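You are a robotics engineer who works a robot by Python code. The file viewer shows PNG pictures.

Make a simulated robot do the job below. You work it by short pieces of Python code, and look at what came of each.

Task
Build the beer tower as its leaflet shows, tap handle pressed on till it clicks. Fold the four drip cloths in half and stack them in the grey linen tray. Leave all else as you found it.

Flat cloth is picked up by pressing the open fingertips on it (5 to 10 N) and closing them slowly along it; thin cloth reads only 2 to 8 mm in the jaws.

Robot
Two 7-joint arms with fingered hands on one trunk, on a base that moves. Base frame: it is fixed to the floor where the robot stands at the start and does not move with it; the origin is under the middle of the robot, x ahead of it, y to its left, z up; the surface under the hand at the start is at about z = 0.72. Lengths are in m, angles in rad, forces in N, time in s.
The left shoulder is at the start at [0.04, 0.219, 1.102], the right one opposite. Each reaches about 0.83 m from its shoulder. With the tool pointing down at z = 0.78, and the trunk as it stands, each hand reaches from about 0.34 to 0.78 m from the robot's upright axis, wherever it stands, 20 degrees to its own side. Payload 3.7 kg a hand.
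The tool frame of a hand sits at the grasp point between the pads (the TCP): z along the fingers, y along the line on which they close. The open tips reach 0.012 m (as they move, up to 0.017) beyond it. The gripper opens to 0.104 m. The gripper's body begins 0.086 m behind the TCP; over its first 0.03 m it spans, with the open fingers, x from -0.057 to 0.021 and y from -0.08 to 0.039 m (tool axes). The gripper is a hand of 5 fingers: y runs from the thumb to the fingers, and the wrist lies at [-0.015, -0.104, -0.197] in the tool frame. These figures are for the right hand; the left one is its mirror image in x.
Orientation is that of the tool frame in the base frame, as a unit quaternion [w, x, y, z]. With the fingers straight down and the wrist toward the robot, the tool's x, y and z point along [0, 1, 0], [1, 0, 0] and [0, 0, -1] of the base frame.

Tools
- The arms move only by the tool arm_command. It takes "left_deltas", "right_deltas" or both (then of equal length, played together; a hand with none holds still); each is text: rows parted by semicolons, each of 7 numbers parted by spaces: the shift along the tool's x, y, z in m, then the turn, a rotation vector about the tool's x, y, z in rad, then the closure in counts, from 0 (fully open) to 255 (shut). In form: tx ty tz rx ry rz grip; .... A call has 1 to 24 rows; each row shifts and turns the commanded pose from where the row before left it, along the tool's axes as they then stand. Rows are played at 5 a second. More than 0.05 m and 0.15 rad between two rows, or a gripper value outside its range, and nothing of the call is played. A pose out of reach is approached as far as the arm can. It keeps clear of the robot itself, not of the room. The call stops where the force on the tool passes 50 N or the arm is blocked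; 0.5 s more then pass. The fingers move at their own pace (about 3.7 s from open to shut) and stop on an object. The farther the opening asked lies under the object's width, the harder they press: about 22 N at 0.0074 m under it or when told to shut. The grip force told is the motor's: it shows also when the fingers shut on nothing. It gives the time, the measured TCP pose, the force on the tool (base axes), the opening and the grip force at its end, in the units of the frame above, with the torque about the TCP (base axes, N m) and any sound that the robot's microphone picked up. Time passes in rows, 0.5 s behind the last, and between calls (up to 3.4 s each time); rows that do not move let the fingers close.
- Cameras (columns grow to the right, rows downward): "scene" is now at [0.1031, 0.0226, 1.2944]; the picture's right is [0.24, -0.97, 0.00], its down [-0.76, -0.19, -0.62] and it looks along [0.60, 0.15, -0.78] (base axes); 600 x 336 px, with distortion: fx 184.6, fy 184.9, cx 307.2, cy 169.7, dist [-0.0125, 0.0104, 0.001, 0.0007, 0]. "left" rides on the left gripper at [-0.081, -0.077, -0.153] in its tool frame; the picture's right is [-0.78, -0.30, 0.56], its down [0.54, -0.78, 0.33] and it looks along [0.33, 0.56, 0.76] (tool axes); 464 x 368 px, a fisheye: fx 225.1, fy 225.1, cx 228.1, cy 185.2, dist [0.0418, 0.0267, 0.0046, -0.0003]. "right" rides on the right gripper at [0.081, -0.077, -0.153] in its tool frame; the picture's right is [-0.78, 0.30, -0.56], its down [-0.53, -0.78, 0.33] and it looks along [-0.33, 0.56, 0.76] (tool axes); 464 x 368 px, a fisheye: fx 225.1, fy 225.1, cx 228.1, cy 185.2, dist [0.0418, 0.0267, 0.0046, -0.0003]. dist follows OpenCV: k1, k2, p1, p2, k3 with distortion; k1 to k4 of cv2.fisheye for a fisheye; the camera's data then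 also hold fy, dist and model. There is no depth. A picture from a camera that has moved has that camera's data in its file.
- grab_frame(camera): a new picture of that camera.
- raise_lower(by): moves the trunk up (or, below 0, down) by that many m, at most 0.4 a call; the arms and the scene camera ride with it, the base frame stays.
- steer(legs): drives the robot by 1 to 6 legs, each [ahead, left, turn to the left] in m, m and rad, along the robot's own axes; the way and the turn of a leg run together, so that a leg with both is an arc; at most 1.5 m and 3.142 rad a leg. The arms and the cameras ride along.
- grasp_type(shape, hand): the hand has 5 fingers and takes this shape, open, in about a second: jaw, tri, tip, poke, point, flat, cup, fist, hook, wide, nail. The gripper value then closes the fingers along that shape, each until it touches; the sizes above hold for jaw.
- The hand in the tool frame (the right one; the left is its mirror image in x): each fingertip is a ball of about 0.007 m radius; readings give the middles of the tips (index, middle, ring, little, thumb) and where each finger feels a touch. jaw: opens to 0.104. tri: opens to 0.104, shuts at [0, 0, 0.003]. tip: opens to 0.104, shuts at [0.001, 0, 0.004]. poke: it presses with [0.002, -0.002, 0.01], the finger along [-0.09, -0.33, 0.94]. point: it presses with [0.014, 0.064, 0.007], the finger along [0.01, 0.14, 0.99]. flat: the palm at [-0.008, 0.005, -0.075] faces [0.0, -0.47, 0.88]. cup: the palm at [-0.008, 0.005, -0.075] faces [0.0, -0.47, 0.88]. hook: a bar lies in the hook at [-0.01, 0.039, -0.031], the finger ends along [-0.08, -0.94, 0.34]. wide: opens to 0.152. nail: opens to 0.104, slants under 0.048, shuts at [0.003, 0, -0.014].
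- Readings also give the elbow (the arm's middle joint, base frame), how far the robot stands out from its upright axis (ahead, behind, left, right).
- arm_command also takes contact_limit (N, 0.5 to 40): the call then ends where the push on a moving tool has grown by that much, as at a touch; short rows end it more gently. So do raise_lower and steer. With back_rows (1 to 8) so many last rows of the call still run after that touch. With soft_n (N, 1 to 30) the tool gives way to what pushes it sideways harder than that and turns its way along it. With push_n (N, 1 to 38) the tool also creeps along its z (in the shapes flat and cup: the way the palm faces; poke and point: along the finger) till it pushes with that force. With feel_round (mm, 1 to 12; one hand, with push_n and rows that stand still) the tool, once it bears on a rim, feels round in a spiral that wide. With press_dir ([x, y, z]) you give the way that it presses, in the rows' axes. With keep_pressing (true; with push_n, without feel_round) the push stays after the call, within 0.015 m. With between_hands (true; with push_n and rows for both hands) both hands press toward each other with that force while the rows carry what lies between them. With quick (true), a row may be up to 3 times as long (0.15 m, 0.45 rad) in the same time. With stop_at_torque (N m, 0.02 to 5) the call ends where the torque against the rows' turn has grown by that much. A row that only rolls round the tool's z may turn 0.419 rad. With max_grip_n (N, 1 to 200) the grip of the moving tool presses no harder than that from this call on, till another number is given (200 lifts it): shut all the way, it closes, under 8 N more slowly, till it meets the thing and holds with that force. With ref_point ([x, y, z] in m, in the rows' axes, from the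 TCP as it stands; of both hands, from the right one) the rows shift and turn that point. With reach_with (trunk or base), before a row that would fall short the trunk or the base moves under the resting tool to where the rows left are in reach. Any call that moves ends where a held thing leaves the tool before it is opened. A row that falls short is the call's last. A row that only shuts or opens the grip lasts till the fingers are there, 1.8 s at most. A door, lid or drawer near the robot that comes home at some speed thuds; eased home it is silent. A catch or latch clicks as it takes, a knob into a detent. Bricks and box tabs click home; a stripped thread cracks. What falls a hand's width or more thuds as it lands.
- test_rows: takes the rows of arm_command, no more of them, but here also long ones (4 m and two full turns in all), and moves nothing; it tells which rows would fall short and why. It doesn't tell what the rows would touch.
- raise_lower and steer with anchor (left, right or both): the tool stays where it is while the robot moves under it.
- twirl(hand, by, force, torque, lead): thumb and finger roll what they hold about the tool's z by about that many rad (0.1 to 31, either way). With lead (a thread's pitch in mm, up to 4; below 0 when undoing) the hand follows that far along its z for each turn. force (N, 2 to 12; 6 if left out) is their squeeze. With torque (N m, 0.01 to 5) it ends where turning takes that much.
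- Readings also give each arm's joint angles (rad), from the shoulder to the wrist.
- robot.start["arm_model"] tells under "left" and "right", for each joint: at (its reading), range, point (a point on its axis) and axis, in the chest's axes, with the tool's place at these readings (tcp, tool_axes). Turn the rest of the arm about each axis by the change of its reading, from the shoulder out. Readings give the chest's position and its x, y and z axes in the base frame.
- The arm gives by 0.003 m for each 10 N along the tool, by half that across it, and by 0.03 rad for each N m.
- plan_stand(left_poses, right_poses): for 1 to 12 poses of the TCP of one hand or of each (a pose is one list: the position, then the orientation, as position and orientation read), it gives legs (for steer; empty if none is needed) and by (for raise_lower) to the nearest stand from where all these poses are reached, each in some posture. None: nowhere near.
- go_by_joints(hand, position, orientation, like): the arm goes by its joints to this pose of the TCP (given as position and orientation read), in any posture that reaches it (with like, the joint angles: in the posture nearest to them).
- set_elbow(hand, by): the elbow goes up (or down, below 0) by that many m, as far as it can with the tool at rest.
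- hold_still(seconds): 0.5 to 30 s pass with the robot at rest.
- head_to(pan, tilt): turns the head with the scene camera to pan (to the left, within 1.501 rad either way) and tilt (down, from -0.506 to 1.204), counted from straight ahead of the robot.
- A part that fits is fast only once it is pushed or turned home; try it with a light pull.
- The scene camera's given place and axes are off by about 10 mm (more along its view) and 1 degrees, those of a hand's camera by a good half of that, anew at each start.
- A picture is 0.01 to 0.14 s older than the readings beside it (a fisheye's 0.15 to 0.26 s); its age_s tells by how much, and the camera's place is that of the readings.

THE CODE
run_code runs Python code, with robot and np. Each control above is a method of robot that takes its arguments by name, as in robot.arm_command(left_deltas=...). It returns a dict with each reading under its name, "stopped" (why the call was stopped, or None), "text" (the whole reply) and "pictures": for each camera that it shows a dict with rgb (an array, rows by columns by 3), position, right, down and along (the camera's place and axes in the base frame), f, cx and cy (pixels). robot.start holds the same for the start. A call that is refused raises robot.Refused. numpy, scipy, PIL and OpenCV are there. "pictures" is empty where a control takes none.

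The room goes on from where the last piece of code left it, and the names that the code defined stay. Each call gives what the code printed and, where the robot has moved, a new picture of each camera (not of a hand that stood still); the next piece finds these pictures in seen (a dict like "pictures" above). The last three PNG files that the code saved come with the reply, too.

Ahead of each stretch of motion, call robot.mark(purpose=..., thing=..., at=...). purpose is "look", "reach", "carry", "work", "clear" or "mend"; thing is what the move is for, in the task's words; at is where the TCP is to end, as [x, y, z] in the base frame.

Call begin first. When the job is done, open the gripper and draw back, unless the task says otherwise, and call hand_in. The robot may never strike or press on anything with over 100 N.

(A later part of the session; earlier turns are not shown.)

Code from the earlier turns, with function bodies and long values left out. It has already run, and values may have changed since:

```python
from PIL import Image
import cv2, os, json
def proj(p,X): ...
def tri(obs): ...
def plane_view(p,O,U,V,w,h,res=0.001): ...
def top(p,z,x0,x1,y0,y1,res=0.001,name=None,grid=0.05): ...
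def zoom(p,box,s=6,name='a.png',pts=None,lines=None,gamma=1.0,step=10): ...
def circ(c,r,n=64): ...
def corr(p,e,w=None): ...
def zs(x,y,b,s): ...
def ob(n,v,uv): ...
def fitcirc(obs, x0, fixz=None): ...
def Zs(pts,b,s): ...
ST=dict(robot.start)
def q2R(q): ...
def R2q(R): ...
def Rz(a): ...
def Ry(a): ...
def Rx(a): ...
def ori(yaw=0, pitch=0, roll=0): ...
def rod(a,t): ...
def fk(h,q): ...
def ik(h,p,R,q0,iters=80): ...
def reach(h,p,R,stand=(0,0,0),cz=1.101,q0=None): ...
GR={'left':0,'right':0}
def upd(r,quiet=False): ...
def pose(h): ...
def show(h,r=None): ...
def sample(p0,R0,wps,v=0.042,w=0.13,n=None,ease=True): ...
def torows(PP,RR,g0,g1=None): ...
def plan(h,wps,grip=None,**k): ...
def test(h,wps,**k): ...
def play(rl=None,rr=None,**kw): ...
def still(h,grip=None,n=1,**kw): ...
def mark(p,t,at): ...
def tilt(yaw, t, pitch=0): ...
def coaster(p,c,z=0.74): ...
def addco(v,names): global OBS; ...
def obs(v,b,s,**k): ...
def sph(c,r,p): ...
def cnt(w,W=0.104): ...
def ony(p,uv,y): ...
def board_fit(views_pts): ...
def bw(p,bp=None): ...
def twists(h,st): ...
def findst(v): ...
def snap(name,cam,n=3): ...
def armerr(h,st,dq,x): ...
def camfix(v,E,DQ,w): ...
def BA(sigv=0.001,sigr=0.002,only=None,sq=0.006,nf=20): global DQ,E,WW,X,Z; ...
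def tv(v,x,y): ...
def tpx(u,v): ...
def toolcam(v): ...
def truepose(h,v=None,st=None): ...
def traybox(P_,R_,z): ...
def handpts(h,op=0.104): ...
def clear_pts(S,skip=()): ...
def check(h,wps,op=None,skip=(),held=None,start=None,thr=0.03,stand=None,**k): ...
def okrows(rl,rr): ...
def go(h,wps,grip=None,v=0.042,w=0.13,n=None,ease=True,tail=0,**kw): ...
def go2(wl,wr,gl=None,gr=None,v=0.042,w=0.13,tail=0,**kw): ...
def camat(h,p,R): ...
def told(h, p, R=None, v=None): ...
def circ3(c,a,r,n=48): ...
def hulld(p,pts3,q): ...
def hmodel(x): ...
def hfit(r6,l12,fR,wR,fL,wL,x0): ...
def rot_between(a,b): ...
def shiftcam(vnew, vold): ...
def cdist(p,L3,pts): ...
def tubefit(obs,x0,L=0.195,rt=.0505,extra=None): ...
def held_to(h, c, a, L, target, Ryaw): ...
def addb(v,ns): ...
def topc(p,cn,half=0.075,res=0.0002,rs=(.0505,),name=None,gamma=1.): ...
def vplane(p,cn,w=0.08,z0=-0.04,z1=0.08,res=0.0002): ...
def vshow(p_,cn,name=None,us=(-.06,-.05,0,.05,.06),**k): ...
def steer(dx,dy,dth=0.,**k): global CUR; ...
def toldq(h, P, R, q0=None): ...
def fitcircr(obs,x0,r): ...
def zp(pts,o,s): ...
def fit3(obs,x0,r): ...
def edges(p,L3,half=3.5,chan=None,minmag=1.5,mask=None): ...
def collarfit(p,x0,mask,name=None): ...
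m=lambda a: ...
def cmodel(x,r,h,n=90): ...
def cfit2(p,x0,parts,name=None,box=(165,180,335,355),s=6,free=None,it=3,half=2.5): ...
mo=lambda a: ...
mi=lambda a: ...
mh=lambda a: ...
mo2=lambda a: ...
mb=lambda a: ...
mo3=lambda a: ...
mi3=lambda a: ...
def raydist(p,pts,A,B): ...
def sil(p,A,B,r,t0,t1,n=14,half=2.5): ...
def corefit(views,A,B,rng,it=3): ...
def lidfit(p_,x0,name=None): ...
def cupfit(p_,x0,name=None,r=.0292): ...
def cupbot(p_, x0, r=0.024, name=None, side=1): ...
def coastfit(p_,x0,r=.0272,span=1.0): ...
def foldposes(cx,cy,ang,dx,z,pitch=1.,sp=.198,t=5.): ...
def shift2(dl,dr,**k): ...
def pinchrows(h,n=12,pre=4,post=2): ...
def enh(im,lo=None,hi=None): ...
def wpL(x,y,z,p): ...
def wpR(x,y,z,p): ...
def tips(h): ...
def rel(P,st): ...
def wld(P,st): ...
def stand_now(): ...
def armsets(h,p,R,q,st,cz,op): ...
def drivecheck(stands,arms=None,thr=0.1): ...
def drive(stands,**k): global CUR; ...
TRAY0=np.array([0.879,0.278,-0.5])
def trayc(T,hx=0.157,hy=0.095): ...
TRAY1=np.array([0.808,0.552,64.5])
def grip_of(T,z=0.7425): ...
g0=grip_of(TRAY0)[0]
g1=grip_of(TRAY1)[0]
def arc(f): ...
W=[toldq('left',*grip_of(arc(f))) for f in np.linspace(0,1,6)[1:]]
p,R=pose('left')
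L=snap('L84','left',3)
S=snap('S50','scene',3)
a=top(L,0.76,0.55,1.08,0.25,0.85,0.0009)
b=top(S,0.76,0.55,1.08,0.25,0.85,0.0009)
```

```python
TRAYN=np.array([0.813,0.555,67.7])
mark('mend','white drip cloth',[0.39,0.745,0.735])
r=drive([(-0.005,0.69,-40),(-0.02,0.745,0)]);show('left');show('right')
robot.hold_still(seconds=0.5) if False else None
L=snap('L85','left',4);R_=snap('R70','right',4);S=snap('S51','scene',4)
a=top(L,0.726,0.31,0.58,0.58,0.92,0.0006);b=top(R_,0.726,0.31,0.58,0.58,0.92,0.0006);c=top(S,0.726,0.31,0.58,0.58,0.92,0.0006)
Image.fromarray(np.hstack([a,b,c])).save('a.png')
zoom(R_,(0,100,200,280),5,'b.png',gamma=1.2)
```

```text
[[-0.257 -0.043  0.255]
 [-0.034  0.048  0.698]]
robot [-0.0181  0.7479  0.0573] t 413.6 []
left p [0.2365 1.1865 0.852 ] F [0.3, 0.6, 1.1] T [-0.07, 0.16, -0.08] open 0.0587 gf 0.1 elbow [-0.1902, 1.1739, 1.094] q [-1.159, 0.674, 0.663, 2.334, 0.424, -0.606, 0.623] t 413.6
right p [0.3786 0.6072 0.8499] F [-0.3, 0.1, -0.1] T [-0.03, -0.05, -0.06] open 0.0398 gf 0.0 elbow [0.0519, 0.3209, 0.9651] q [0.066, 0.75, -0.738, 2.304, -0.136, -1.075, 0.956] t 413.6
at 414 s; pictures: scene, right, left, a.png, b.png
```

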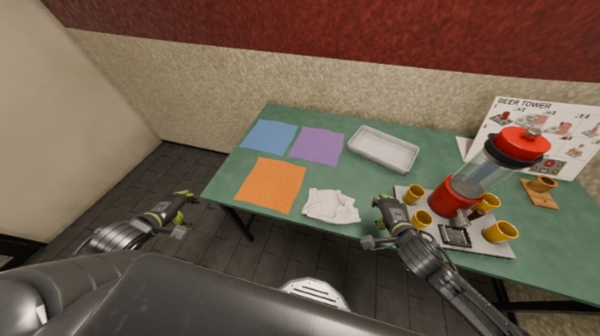

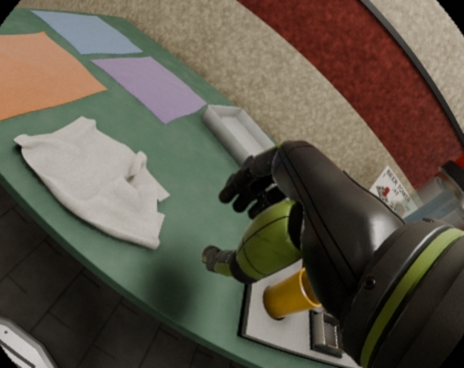

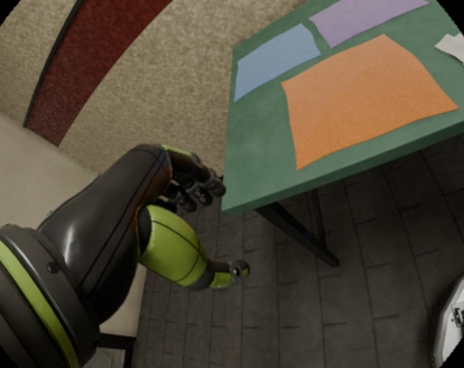

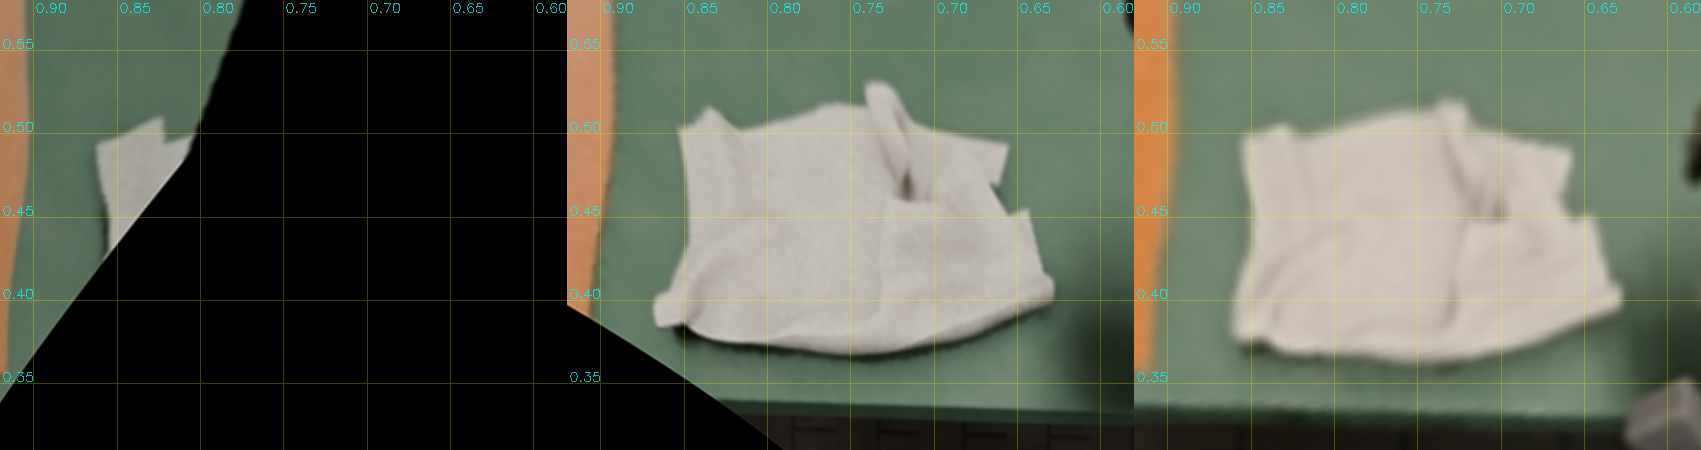

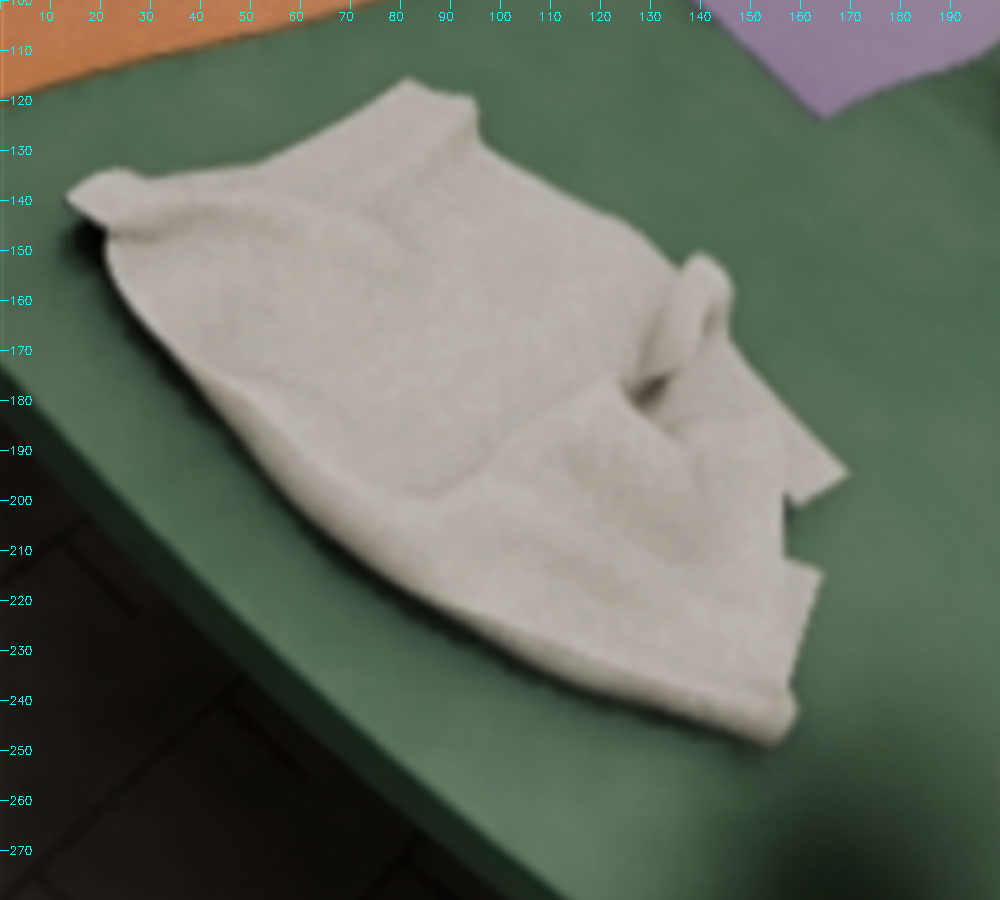

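```python
def hR(h,ang,pitch=1.2,t=5,inw=5.5):
    s=1 if h=='left' else -1
    return Rz(ang-s*inw)@ori(0,pitch)@Ry(-s*t)
QL=np.array([0.3,0.5,-0.9,1.8,0.1,-1.0,0.9])
PL,RL=toldq('left',np.array([0.390,0.836,0.736]),hR('left',0),QL);PR,RR=toldq('right',np.array([0.404,0.659,0.736]),hR('right',2),QL)
print(PL,PR,np.linalg.norm(camat('left',PL,RL)['position']-camat('right',PR,RR)['position']))
wl=[(PL+[-0.02,0.10,0.075],RL),(PL+[0,0,0.028],RL)];wr=[(PR+[0,-0.02,0.07],RR),(PR+[0,0,0.028],RR)]
check('left',wl);check('right',wr)
g=cnt(0.047)
r=go2(wl,wr,gl=g,gr=g,tail=1)
L=snap('L86','left',4);R_=snap('R71','right',4)
def tipsw(h,v=None):
    P,R=truepose(h,v);return P+np.array(ST[h+'_fingertips'])@R.T
def topt(c,z,x0,x1,y0,y1,res,hands=('left','right')):
    im=top(c,z,x0,x1,y0,y1,res).copy()
    for h in hands:
        for t in tipsw(h): cv2.circle(im,(int((y1-t[1])/res),int((x1-t[0])/res)),int(0.007/res),(255,0,255),1)
    return im
a=topt(L,0.727,0.31,0.56,0.59,0.91,0.00045);b=topt(R_,0.727,0.31,0.56,0.59,0.91,0.00045)
Image.fromarray(np.hstack([a,b])).save('a.png')
```

```text
[0.3883 0.8301 0.738 ] [0.4043 0.6608 0.7358] 0.06256343213346348
left n 21 ik err 0.0001 q [-0.02  0.19 -0.47  1.98 -0.03 -1.21  0.46] elbow [0.034 1.017 0.892] {'hand-table': (0.029, 21)}
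right n 7 ik err 0.0 q [ 0.29  0.5  -0.87  1.92  0.12 -1.18  0.88] elbow [0.116 0.387 0.935] {}
left p [0.3887 0.8308 0.7661] F [0.3, 0.0, 1.0] T [0.05, 0.12, -0.02] open 0.047 gf 0.0 elbow [0.05, 1.045, 0.8979] q [0.03, 0.284, -0.553, 1.984, -0.003, -1.22, 0.576] t 417.2
right p [0.4054 0.6601 0.7632] F [-0.3, -0.1, 0.0] T [0.01, -0.04, -0.03] open 0.0457 gf 0.1 elbow [0.1111, 0.391, 0.931] q [0.267, 0.489, -0.834, 1.923, 0.108, -1.183, 0.85] t 417.2
    left joints allow a turn about the tool's z of: [4.014, -0.873]
    right joints allow a turn about the tool's z of: [1.396, -3.84]
at 417 s; pictures: scene, right, left, a.png
```

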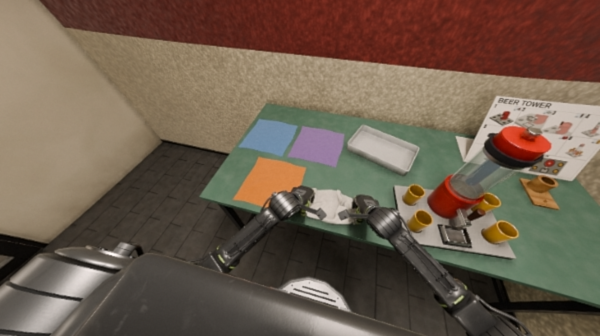

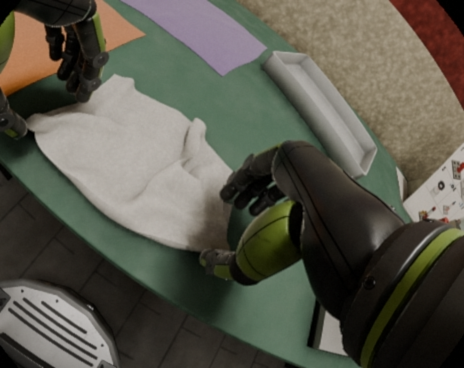

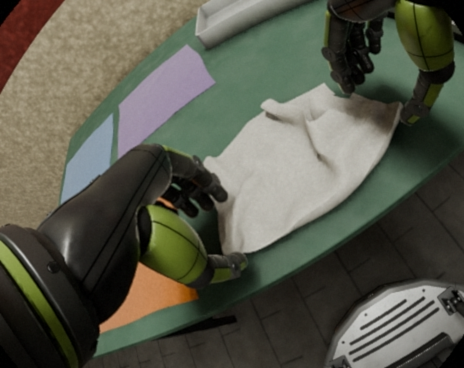

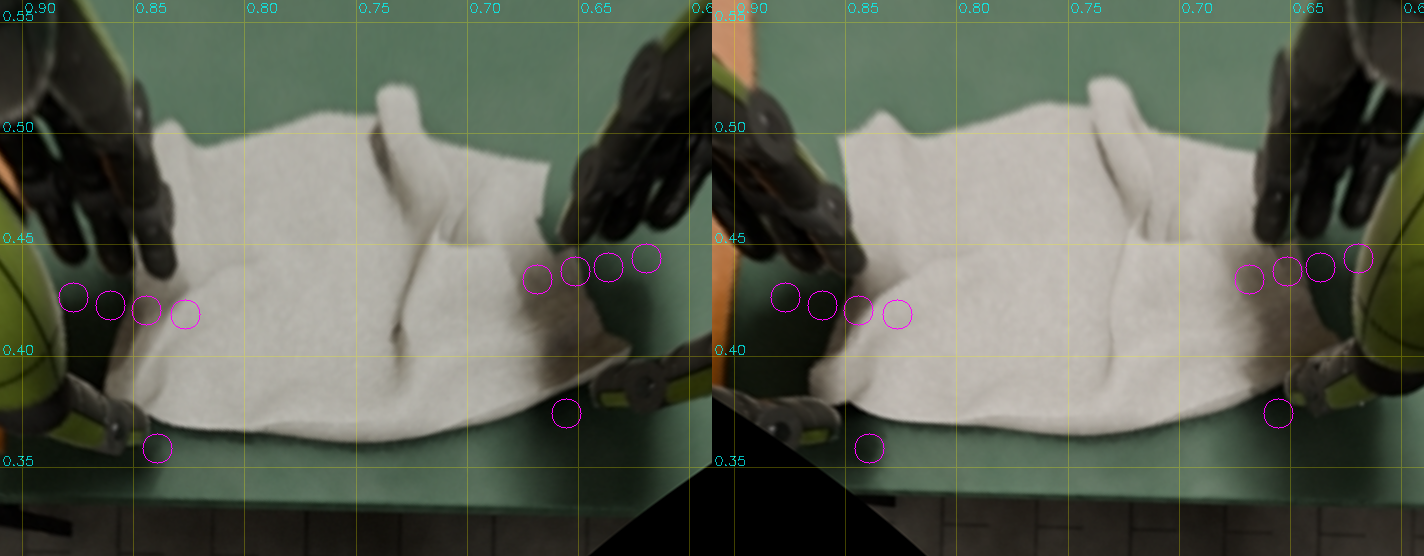

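```python
def still2(g=None,n=1,gl=None,gr=None,**kw):
    gl=(GR['left'] if g is None else g) if gl is None else gl;gr=(GR['right'] if g is None else g) if gr is None else gr
    r=play(['0 0 0 0 0 0 %d'%gl]*n,['0 0 0 0 0 0 %d'%gr]*n,**kw);show('left');show('right',r);return r
mark('reach','white drip cloth',(PL+PR)/2)
r=go2([(PL+[0,-0.001,0],RL)],[(PR,RR)],v=0.012)
r=still2(n=4,push_n=5)
```

```text
left p [0.3874 0.8291 0.738 ] F [0.4, 0.0, 0.7] T [0.04, 0.11, -0.02] open 0.047 gf 0.1 elbow [0.0429, 1.0419, 0.897] q [0.007, 0.278, -0.564, 1.906, -0.028, -1.127, 0.586] t 418.3
right p [0.4035 0.6603 0.7358] F [-0.3, 0.3, 0.2] T [-0.02, -0.05, -0.04] open 0.0457 gf 0.0 elbow [0.1031, 0.3949, 0.9272] q [0.237, 0.475, -0.845, 1.85, 0.072, -1.103, 0.857] t 418.3
    left joints allow a turn about the tool's z of: [4.014, -0.873]
    right joints allow a turn about the tool's z of: [1.396, -3.84]
left p [0.3876 0.8285 0.7352] F [0.6, 0.7, 3.5] T [0.08, 0.0, 0.02] open 0.047 gf 0.1 elbow [0.0419, 1.0411, 0.896] q [0.005, 0.274, -0.564, 1.894, -0.037, -1.114, 0.588] t 419.3
right p [0.4047 0.6608 0.7339] F [-0.1, -0.4, 4.1] T [-0.04, -0.14, -0.03] open 0.0457 gf 0.0 elbow [0.103, 0.3969, 0.9262] q [0.236, 0.471, -0.845, 1.84, 0.061, -1.091, 0.86] t 419.3
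    left_mean force: [0.47, 0.36, 1.76]
    right_mean force: [-0.2, -0.52, 2.62]
    left joints allow a turn about the tool's z of: [4.014, -0.873]
    right joints allow a turn about the tool's z of: [1.396, -3.84]
at 419 s; pictures: scene, right, left
```

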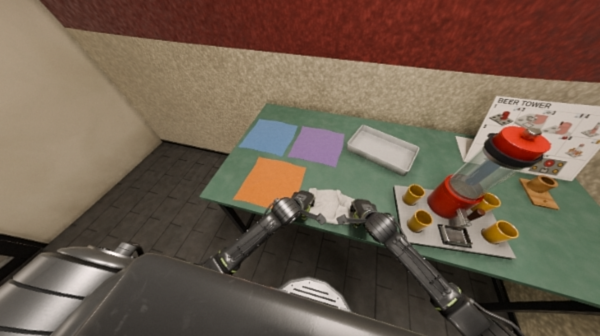

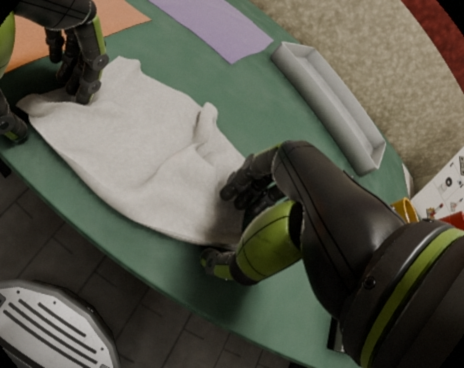

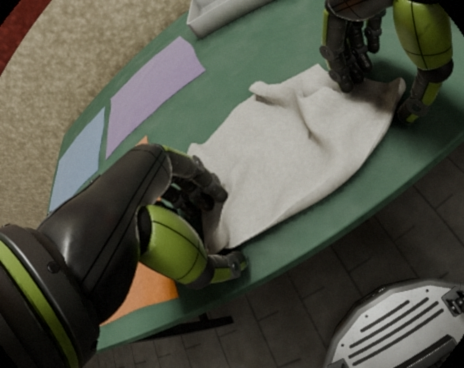

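```python
r=still2(255,n=7,push_n=5,max_grip_n=13)
L=snap('L87','left',3);R_=snap('R72','right',3)
Image.fromarray(np.hstack([L['rgb'],R_['rgb']]).astype(np.uint8)).resize((1392,552)).save('a.png')
```

```text
left p [0.3873 0.8273 0.7358] F [-0.5, -0.4, 4.4] T [0.0, 0.06, -0.01] open 0.0 gf 13.2 elbow [0.0419, 1.0411, 0.896] q [0.005, 0.274, -0.564, 1.894, -0.031, -1.115, 0.588] t 423.3
right p [0.4042 0.6614 0.7337] F [0.4, 0.2, 5.1] T [-0.01, -0.07, 0.01] open 0.0025 gf 13.8 elbow [0.1019, 0.3972, 0.9259] q [0.236, 0.469, -0.845, 1.84, 0.061, -1.089, 0.86] t 423.3
    left_mean force: [-0.36, -0.53, 5.31]
    right_mean force: [-0.08, 0.17, 4.52]
    left joints allow a turn about the tool's z of: [4.014, -0.873]
    right joints allow a turn about the tool's z of: [1.396, -3.84]
at 423 s; pictures: scene, right, left, a.png
```

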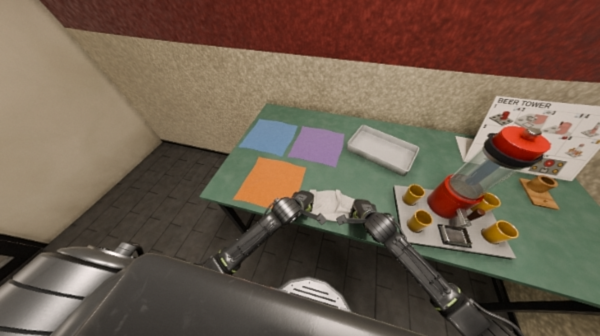

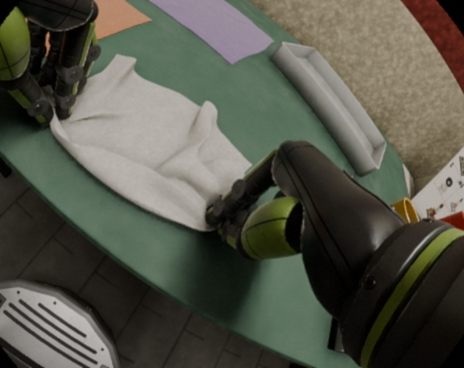

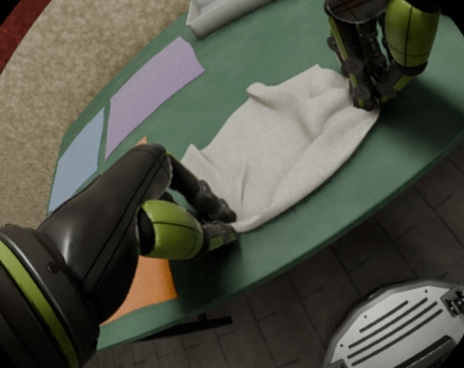

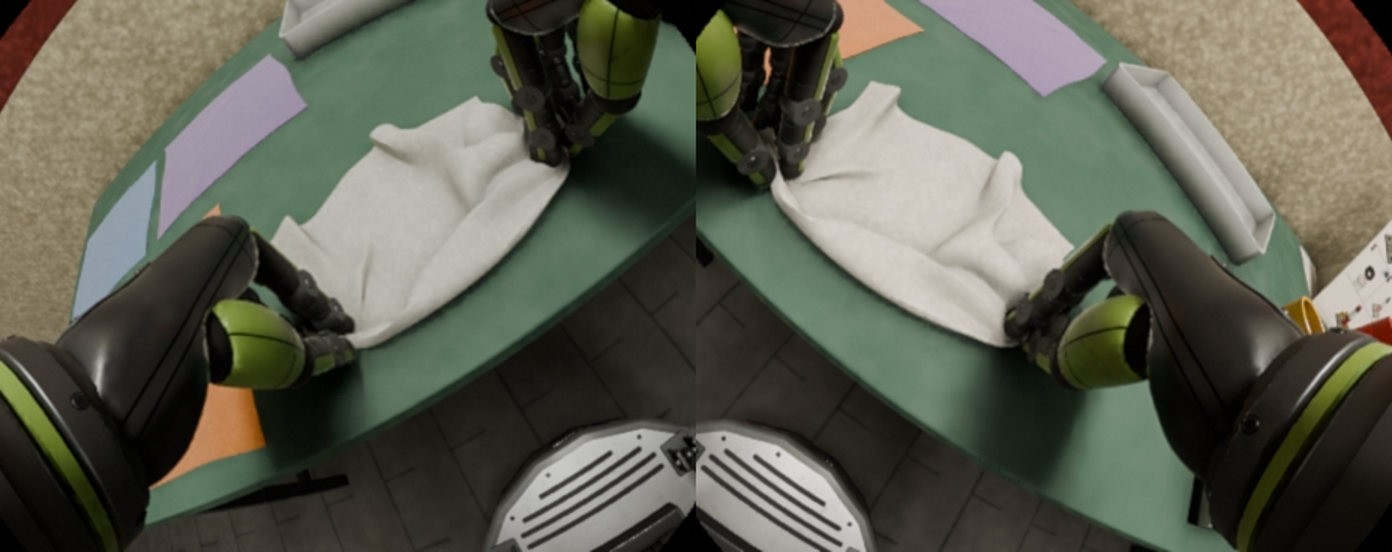

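```python
pl,Rl=pose('left');pr,Rr=pose('right')
mark('carry','white drip cloth',(pl+pr)/2+[0.03,0,0.04])
r=go2([(pl+[0.002,0,0.012],None),(pl+[0.022,0.002,0.045],None)],[(pr+[0.002,0,0.012],None),(pr+[0.012,-0.002,0.045],None)],v=0.012,tail=1)
L=snap('L88','left',3);R_=snap('R73','right',3)
Image.fromarray(np.hstack([L['rgb'],R_['rgb']]).astype(np.uint8)).resize((1392,552)).save('a.png')
```

```text
left p [0.4102 0.8299 0.7781] F [0.3, -0.9, 0.5] T [0.01, 0.08, -0.02] open 0.0 gf 13.3 elbow [0.0699, 1.0378, 0.8991] q [0.096, 0.264, -0.538, 1.951, 0.033, -1.255, 0.55] t 425.1
right p [0.4163 0.6594 0.7757] F [0.0, 1.2, 0.0] T [-0.02, 0.0, -0.05] open 0.002 gf 13.0 elbow [0.1189, 0.394, 0.933] q [0.297, 0.478, -0.812, 1.922, 0.141, -1.211, 0.822] t 425.1
    left joints allow a turn about the tool's z of: [4.014, -0.873]
    right joints allow a turn about the tool's z of: [1.396, -3.84]
at 425 s; pictures: scene, right, left, a.png
```

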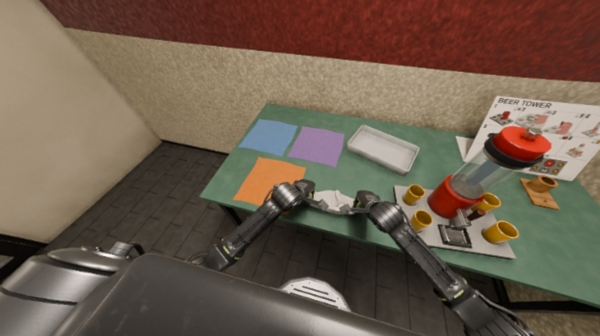

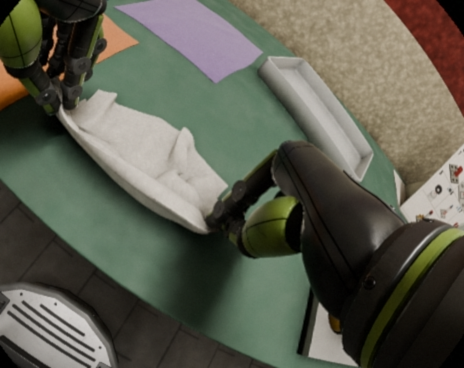

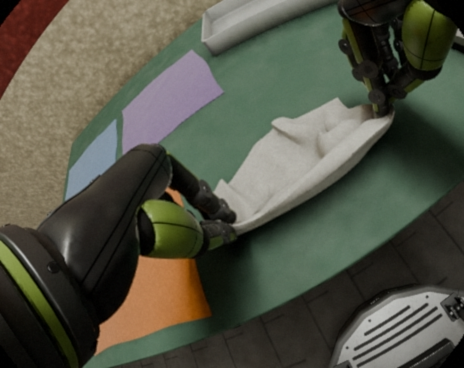

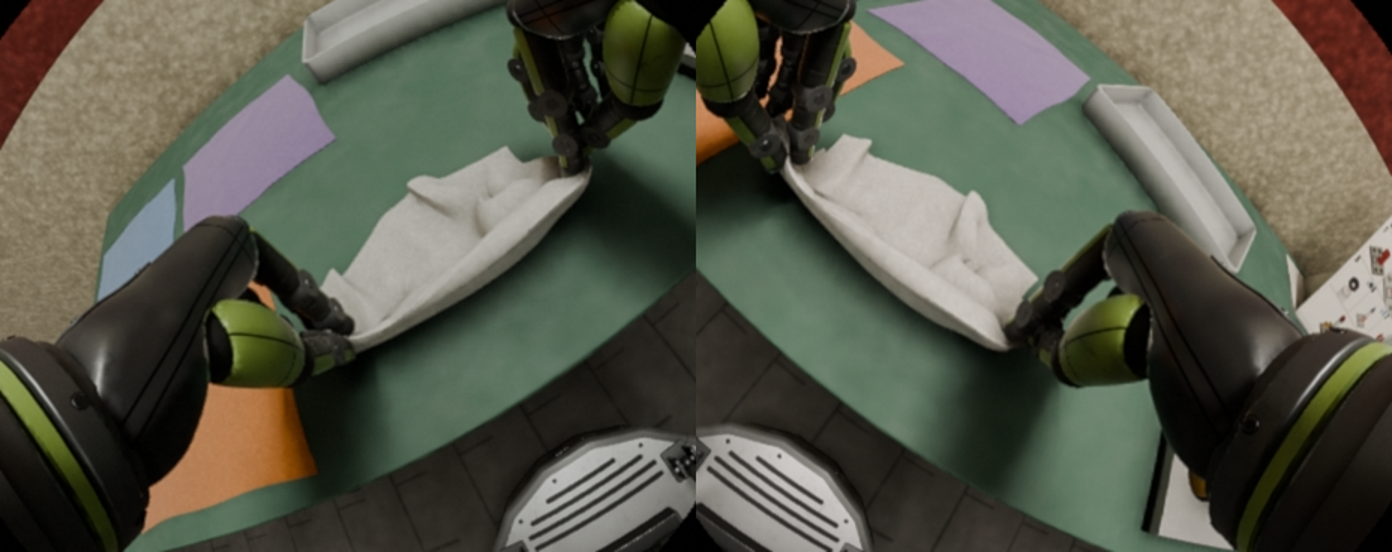

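```python
def trayP(a,b,z,T=None):
    T=TRAYN if T is None else T
    return np.array([T[0],T[1],z])+Rz(T[2]-90)@[a,b,0]
def layposes(a,z,pitch,sp,b=0.):
    an=TRAYN[2]-90;o={}
    for h,s in(('left',1),('right',-1)):
        o[h]=(trayP(a,b+s*sp/2,z),Rz(an)@Ry(-pitch)@hR(h,0,0))
    return o
cz=ST['chest position'][2]
for LS in [(0.25,0.786,-22.3),(0.25,0.82,-26),(0.26,0.84,-29)]:
    print(LS)
    for h in('left','right'):
        w=[layposes(*a,0.185)[h] for a in[(0.06,0.90,12),(0.06,0.83,12),(0.02,0.80,18),(-0.04,0.765,25)]]
        Rb=Rz(LS[2]);cp=np.array([LS[0],LS[1],cz])
        q,e=ik(h,Rb.T@(w[0][0]-cp),Rb.T@w[0][1],np.array([0.8,0.4,-0.8,1.3,0.3,-1.2,0.7]),200)
        print(q.round(2),round(e,4),end=' ');check(h,w[1:],start=(*w[0],q),stand=(*LS,cz),thr=0.1,skip=('table',))
```

```text
(0.25, 0.786, -22.3)
[ 0.89  0.29 -0.8   1.27  0.37 -1.02  0.62] 0.0 left n 10 ik err 0.0 q [ 0.39  0.36 -0.82  1.49 -0.3  -0.7   1.03] elbow [0.525 1.016 0.931] {}
[ 0.89  0.28 -0.81  1.27  0.36 -1.03  0.63] 0.0 right n 10 ik err 0.0 q [ 0.4   0.36 -0.83  1.49 -0.31 -0.7   1.04] elbow [0.285 0.427 0.931] {'hand-tube': (0.094, 8), 'hand-base': (0.095, 9), 'hand-cupD': (0.048, 10), 'arm-tube': (0.01, 0), 'arm-base': (0.07, 8), 'arm-handle': (0.081, 6), 'arm-collar': (0.003, 0), 'arm-knob': (0.046, 0), 'arm-lid': (0.014, 0), 'arm-cupD': (0.044, 10), 'arm-cupC': (0.047, 10)}
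(0.25, 0.82, -26)
[ 0.9   0.28 -0.79  1.24  0.33 -1.04  0.67] 0.0 left n 10 ik err 0.0 q [ 0.42  0.35 -0.84  1.46 -0.35 -0.75  1.11] elbow [0.544 1.025 0.933] {}
[ 0.95  0.23 -0.82  1.13  0.44 -0.94  0.52] 0.0 right n 10 ik err 0.0 q [ 0.45  0.34 -0.81  1.4  -0.21 -0.61  0.93] elbow [0.278 0.459 0.935] {'hand-tube': (0.094, 8), 'hand-base': (0.095, 9), 'hand-cupD': (0.048, 10), 'arm-tube': (0.03, 0), 'arm-base': (0.08, 8), 'arm-collar': (0.022, 0), 'arm-knob': (0.064, 0), 'arm-lid': (0.032, 0), 'arm-cupD': (0.046, 10), 'arm-cupC': (0.051, 10)}
(0.26, 0.84, -29)
[ 0.88  0.3  -0.79  1.29  0.29 -1.07  0.73] 0.0 left n 10 ik err 0.0 q [ 0.4   0.36 -0.85  1.49 -0.39 -0.8   1.17] elbow [0.562 1.033 0.932] {}
[ 0.97  0.2  -0.83  1.07  0.49 -0.91  0.45] 0.0 right n 10 ik err 0.0 q [ 0.47  0.33 -0.82  1.37 -0.14 -0.56  0.85] elbow [0.275 0.478 0.938] {'hand-tube': (0.094, 8), 'hand-base': (0.095, 9), 'hand-cupD': (0.048, 10), 'arm-tube': (0.04, 0), 'arm-base': (0.085, 8), 'arm-collar': (0.033, 0), 'arm-knob': (0.074, 0), 'arm-lid': (0.042, 0), 'arm-cupD': (0.047, 10), 'arm-cupC': (0.055, 10)}
at 425 s; pictures: none, as the robot has not moved
```

```python
for LS in [(0.27,0.88,-28),(0.27,0.90,-28),(0.27,0.92,-30)]:
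    print(LS)
    for h in('left','right'):
        w=[layposes(*a,0.185)[h] for a in[(0.03,0.895,15),(0.06,0.835,15),(0.02,0.80,20),(-0.04,0.765,25)]]
        Rb=Rz(LS[2]);cp=np.array([LS[0],LS[1],cz])
        q,e=ik(h,Rb.T@(w[0][0]-cp),Rb.T@w[0][1],np.array([0.8,0.4,-0.8,1.3,0.3,-1.2,0.7]),200)
        sh=wld([0.04,0.219 if h=='left' else -0.219,cz],LS)
        print(q.round(2),round(e,4),[round(float(np.linalg.norm(p+R@[0.015*(1 if h=='left' else -1),-0.104,-0.197]-sh)),3) for p,R in w],end=' ');check(h,w[1:],start=(*w[0],q),stand=(*LS,cz),thr=0.07,skip=('table',))
```

```text
(0.27, 0.88, -28)
[ 0.84  0.23 -0.85  1.35  0.15 -1.1   0.84] 0.0 [0.501, 0.548, 0.524, 0.496] left n 10 ik err 0.0 q [ 0.51  0.27 -0.98  1.38 -0.41 -0.85  1.26] elbow [0.583 1.039 0.94 ] {}
[ 0.86  0.38 -0.79  1.29  0.48 -0.89  0.48] 0.0 [0.512, 0.56, 0.532, 0.498] right n 10 ik err 0.0 q [ 0.43  0.39 -0.71  1.37 -0.01 -0.5   0.7 ] elbow [0.273 0.507 0.939] {'hand-cupD': (0.048, 10), 'arm-tube': (0.055, 1), 'arm-collar': (0.048, 0), 'arm-lid': (0.058, 0), 'arm-cupD': (0.049, 10), 'arm-cupC': (0.06, 10)}
(0.27, 0.9, -28)
[ 0.87  0.18 -0.86  1.27  0.14 -1.08  0.85] 0.0 [0.515, 0.561, 0.536, 0.508] left n 10 ik err 0.0 q [ 0.57  0.23 -1.04  1.31 -0.4  -0.86  1.31] elbow [0.59  1.04  0.948] {}
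[ 0.88  0.39 -0.79  1.24  0.54 -0.86  0.42] 0.0 [0.52, 0.567, 0.539, 0.505] right n 10 ik err 0.0 q [ 0.44  0.4  -0.68  1.33  0.07 -0.46  0.62] elbow [0.274 0.522 0.942] {'hand-cupD': (0.048, 10), 'arm-tube': (0.061, 0), 'arm-collar': (0.054, 0), 'arm-lid': (0.064, 0), 'arm-cupD': (0.049, 10), 'arm-cupC': (0.064, 10)}
(0.27, 0.92, -30)
[ 0.89  0.17 -0.86  1.23  0.12 -1.08  0.87] 0.0 [0.521, 0.567, 0.542, 0.515] left n 10 ik err 0.0 q [ 0.6   0.22 -1.06  1.27 -0.41 -0.88  1.35] elbow [0.599 1.042 0.951] {}
[ 0.92  0.36 -0.8   1.14  0.6  -0.81  0.34] 0.0 [0.535, 0.583, 0.554, 0.518] right n 10 ik err 0.0 q [ 0.5   0.38 -0.7   1.25  0.18 -0.42  0.52] elbow [0.276 0.539 0.948] {'hand-cupD': (0.048, 10), 'arm-collar': (0.063, 0), 'arm-cupD': (0.049, 10), 'arm-cupC': (0.07, 10)}
at 425 s; pictures: none, as the robot has not moved
```

```python
LS=(0.27,0.89,-28.)
def carry_told(a,z,pitch,sp,b=0.):
    s0=stand_now();o=layposes(a,z,pitch,sp,b);out={}
    for h in o: out[h]=toldq(h,wld(rel(o[h][0],LS),s0),Rz(s0[2]-LS[2])@o[h][1])
    return out
sp=np.linalg.norm(truepose('left')[0]-truepose('right')[0]);print(sp)
o=carry_told(-0.02,0.905,12,sp+0.003);print(o['left'][0],o['right'][0])
pl,Rl=pose('left');pr,Rr=pose('right')
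wl=[(pl+[0.03,0,0.06],None),o['left']];wr=[(pr+[0.03,0,0.06],None),o['right']]
el=check('left',wl);er=check('right',wr,thr=0.08)
drivecheck([LS],{'left':el,'right':er})
print(np.linalg.norm(camat('left',*o['left'])['position']-camat('right',*o['right'])['position']))
```

```text
0.1775668248630382
[0.5895 0.7906 0.9082] [0.6083 0.6176 0.9051]
left n 12 ik err 0.0 q [ 0.71  0.18 -0.72  1.56  0.07 -1.28  0.76] elbow [0.241 1.007 0.977] {}
right n 13 ik err 0.0 q [ 0.82  0.49 -0.82  1.52  0.52 -1.02  0.57] elbow [0.242 0.39  1.019] {'hand-table': (0.042, 0)}
{'right-hand-collar': (0.092, np.float64(0.93)), 'right-hand-lid': (0.099, np.float64(0.87)), 'right-arm-tube': (0.068, np.float64(0.93)), 'right-arm-collar': (0.061, np.float64(0.93)), 'right-arm-lid': (0.071, np.float64(1.0))}
0.05995482567004213
at 425 s; pictures: none, as the robot has not moved
```

```python
def layposes(a,z,pitch,sp,b=0.,t=7.):
    an=TRAYN[2]-90;o={}
    for h,s in(('left',1),('right',-1)):
        o[h]=(trayP(a,b+s*sp/2,z),Rz(an)@Ry(-pitch)@hR(h,0,0,t))
    return o
o=carry_told(-0.02,0.905,12,sp+0.003)
wl=[(pl+[0.03,0,0.06],None),o['left']];wr=[(pr+[0.03,0,0.06],None),o['right']]
mark('carry','white drip cloth',trayP(-0.04,0,0.765))
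r=go2(wl,wr,v=0.025,tail=2)
L=snap('L89','left',4);R_=snap('R74','right',4);S=snap('S52','scene',4)
zoom(L,(190,70,430,290),4,'a.png',gamma=1.0)
zoom(R_,(20,60,260,290),4,'b.png',gamma=1.0)
zoom(S,(280,110,400,200),8,'c.png')
```

```text
left p [0.5894 0.79   0.9085] F [0.2, -1.2, 0.7] T [-0.02, 0.09, -0.04] open 0.0 gf 13.5 elbow [0.2398, 1.0139, 0.9768] q [0.712, 0.197, -0.726, 1.576, 0.105, -1.271, 0.777] t 428.1
right p [0.6083 0.6171 0.9044] F [-0.3, 1.8, -0.1] T [-0.03, -0.04, -0.07] open 0.0022 gf 13.2 elbow [0.2329, 0.405, 0.9998] q [0.747, 0.433, -0.672, 1.52, 0.517, -1.059, 0.466] t 428.1
    left_mean force: [0.65, -1.18, 0.58]
    right_mean force: [-0.31, 1.62, -0.28]
    left joints allow a turn about the tool's z of: [2.094, -1.571]
    right joints allow a turn about the tool's z of: [2.269, -1.571]
at 429 s; pictures: scene, right, left, a.png, b.png, c.png
```

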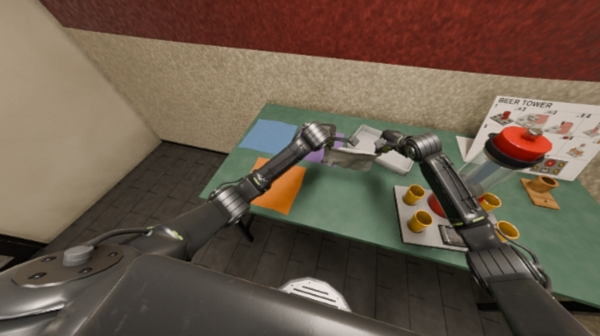

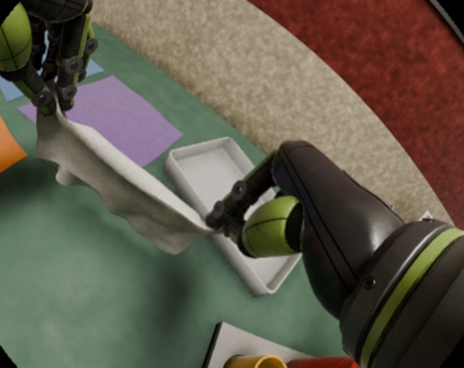

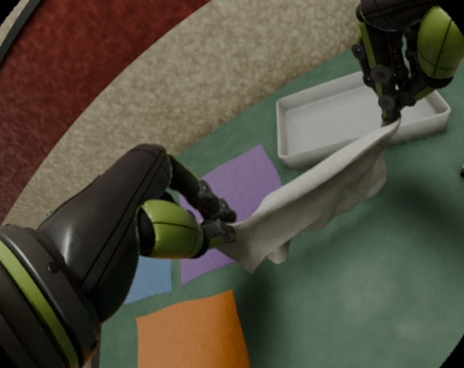

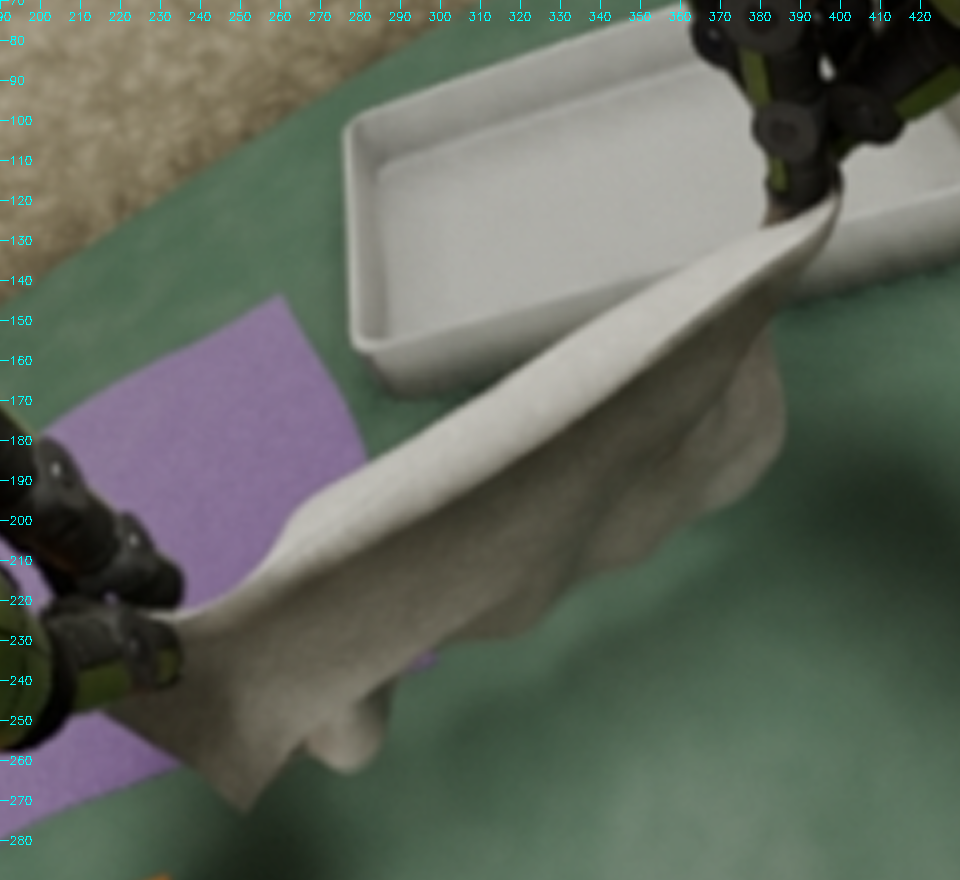

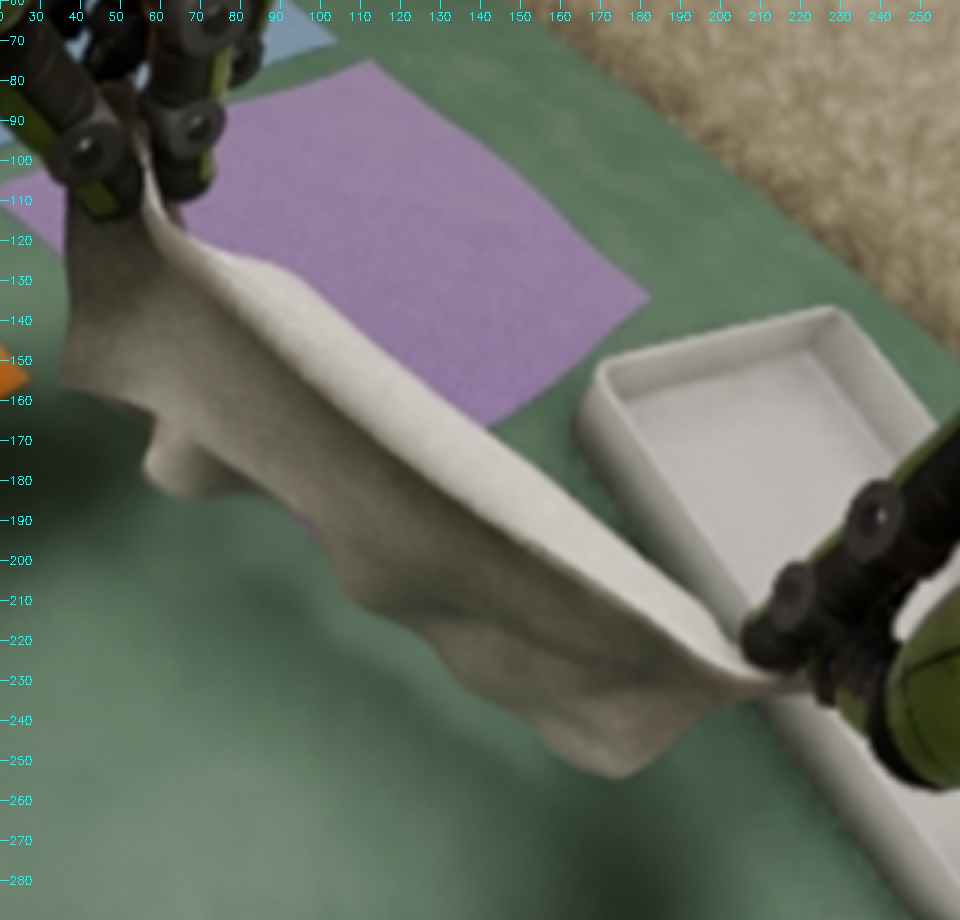

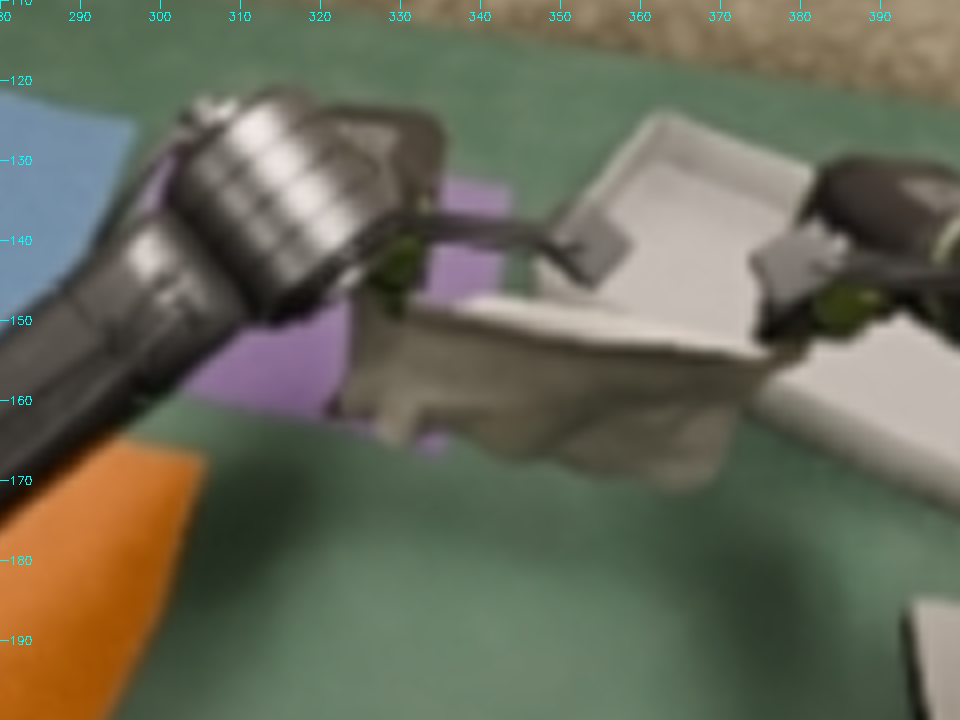

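```python
for a,b,c in [((251,273),(35.5,155),(322,161.5)),((277,263),(62,183),(329.5,165)),((318,229),(108,210),(345,167.5)),((349,212),(135,231),(355,170)),((380,190),(172,254),(366,171)),((290,210),(90,140),None)]:
    print(tri([(L,a),(R_,b)]+([(S,c)] if c else [])))
print(truepose('left','L89')[0],truepose('right','R74')[0])
```

```text
(array([0.5808, 0.8187, 0.8196]), [0.0011, 0.0013, 0.0003])
(array([0.5913, 0.7881, 0.791 ]), [0.0052, 0.0033, 0.0022])
(array([0.6151, 0.7243, 0.7688]), [0.0061, 0.0013, 0.0066])
(array([0.6223, 0.6779, 0.7547]), [0.0038, 0.0033, 0.0063])
(array([0.6358, 0.6207, 0.741 ]), [0.0038, 0.0026, 0.0017])
(array([0.5806, 0.7398, 0.907 ]), [0.0063, 0.0063])
[0.5903 0.7953 0.9062] [0.6078 0.6153 0.9042]
at 429 s; pictures: none, as the robot has not moved
```

```python
def hangview(cs,vl,vr,off=0.,name='a.png',res=0.0006):
    a=truepose('left',vl)[0];b=truepose('right',vr)[0];u=b-a;u[2]=0;u/=np.linalg.norm(u);n=np.cross([0,0,1],u);m=(a+b)/2+n*off
    o=m-u*0.15+[0,0,0.04];ims=[]
    for c in cs:
        im=plane_view(c,o,u,[0,0,-1],0.30,0.21,res).copy();im=(255*(im/255.)**0.75).astype(np.uint8)
        for k in np.arange(0,0.17,0.02): v=int((0.04+k)/res);cv2.line(im,(0,v),(12,v),(0,255,255),1);cv2.putText(im,'%.2f'%k,(14,v+4),0,0.35,(0,255,255),1)
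        for k in np.arange(-0.14,0.15,0.02): v=int((0.15+k)/res);cv2.line(im,(v,0),(v,8 if abs(k)>1e-3 else 20),(0,255,255),1)
        ims.append(im)
    out=np.hstack(ims)
    if name: Image.fromarray(out).save(name)
    return out
Image.fromarray(np.vstack([hangview([L,R_,S],'L89','R74',o_,None) for o_ in(-0.01,0.01)])).save('a.png')
```

```text
at 429 s; pictures: a.png
```

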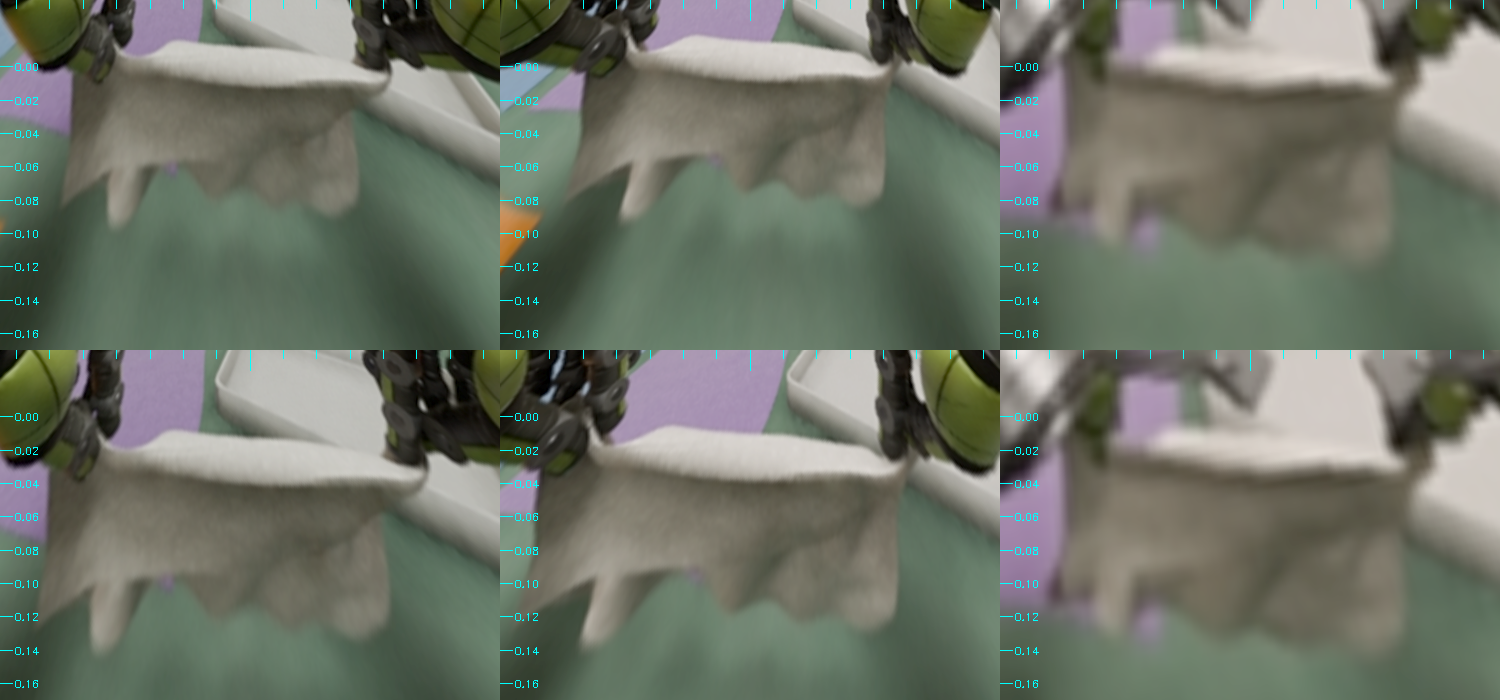

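```python
L=snap('L89','left',12);R_=snap('R74','right',12)
def zc(c,box,s,name,lo=30,hi=170):
    q=dict(c);q['rgb']=np.clip((c['rgb'].astype(float)-lo)/(hi-lo)*255,0,255).astype(np.uint8);return zoom(q,box,s,name)
zc(L,(280,105,410,245),7,'a.png',40,150);zc(R_,(90,160,230,270),7,'b.png',40,160)
```

```text
at 429 s; pictures: a.png, b.png
```

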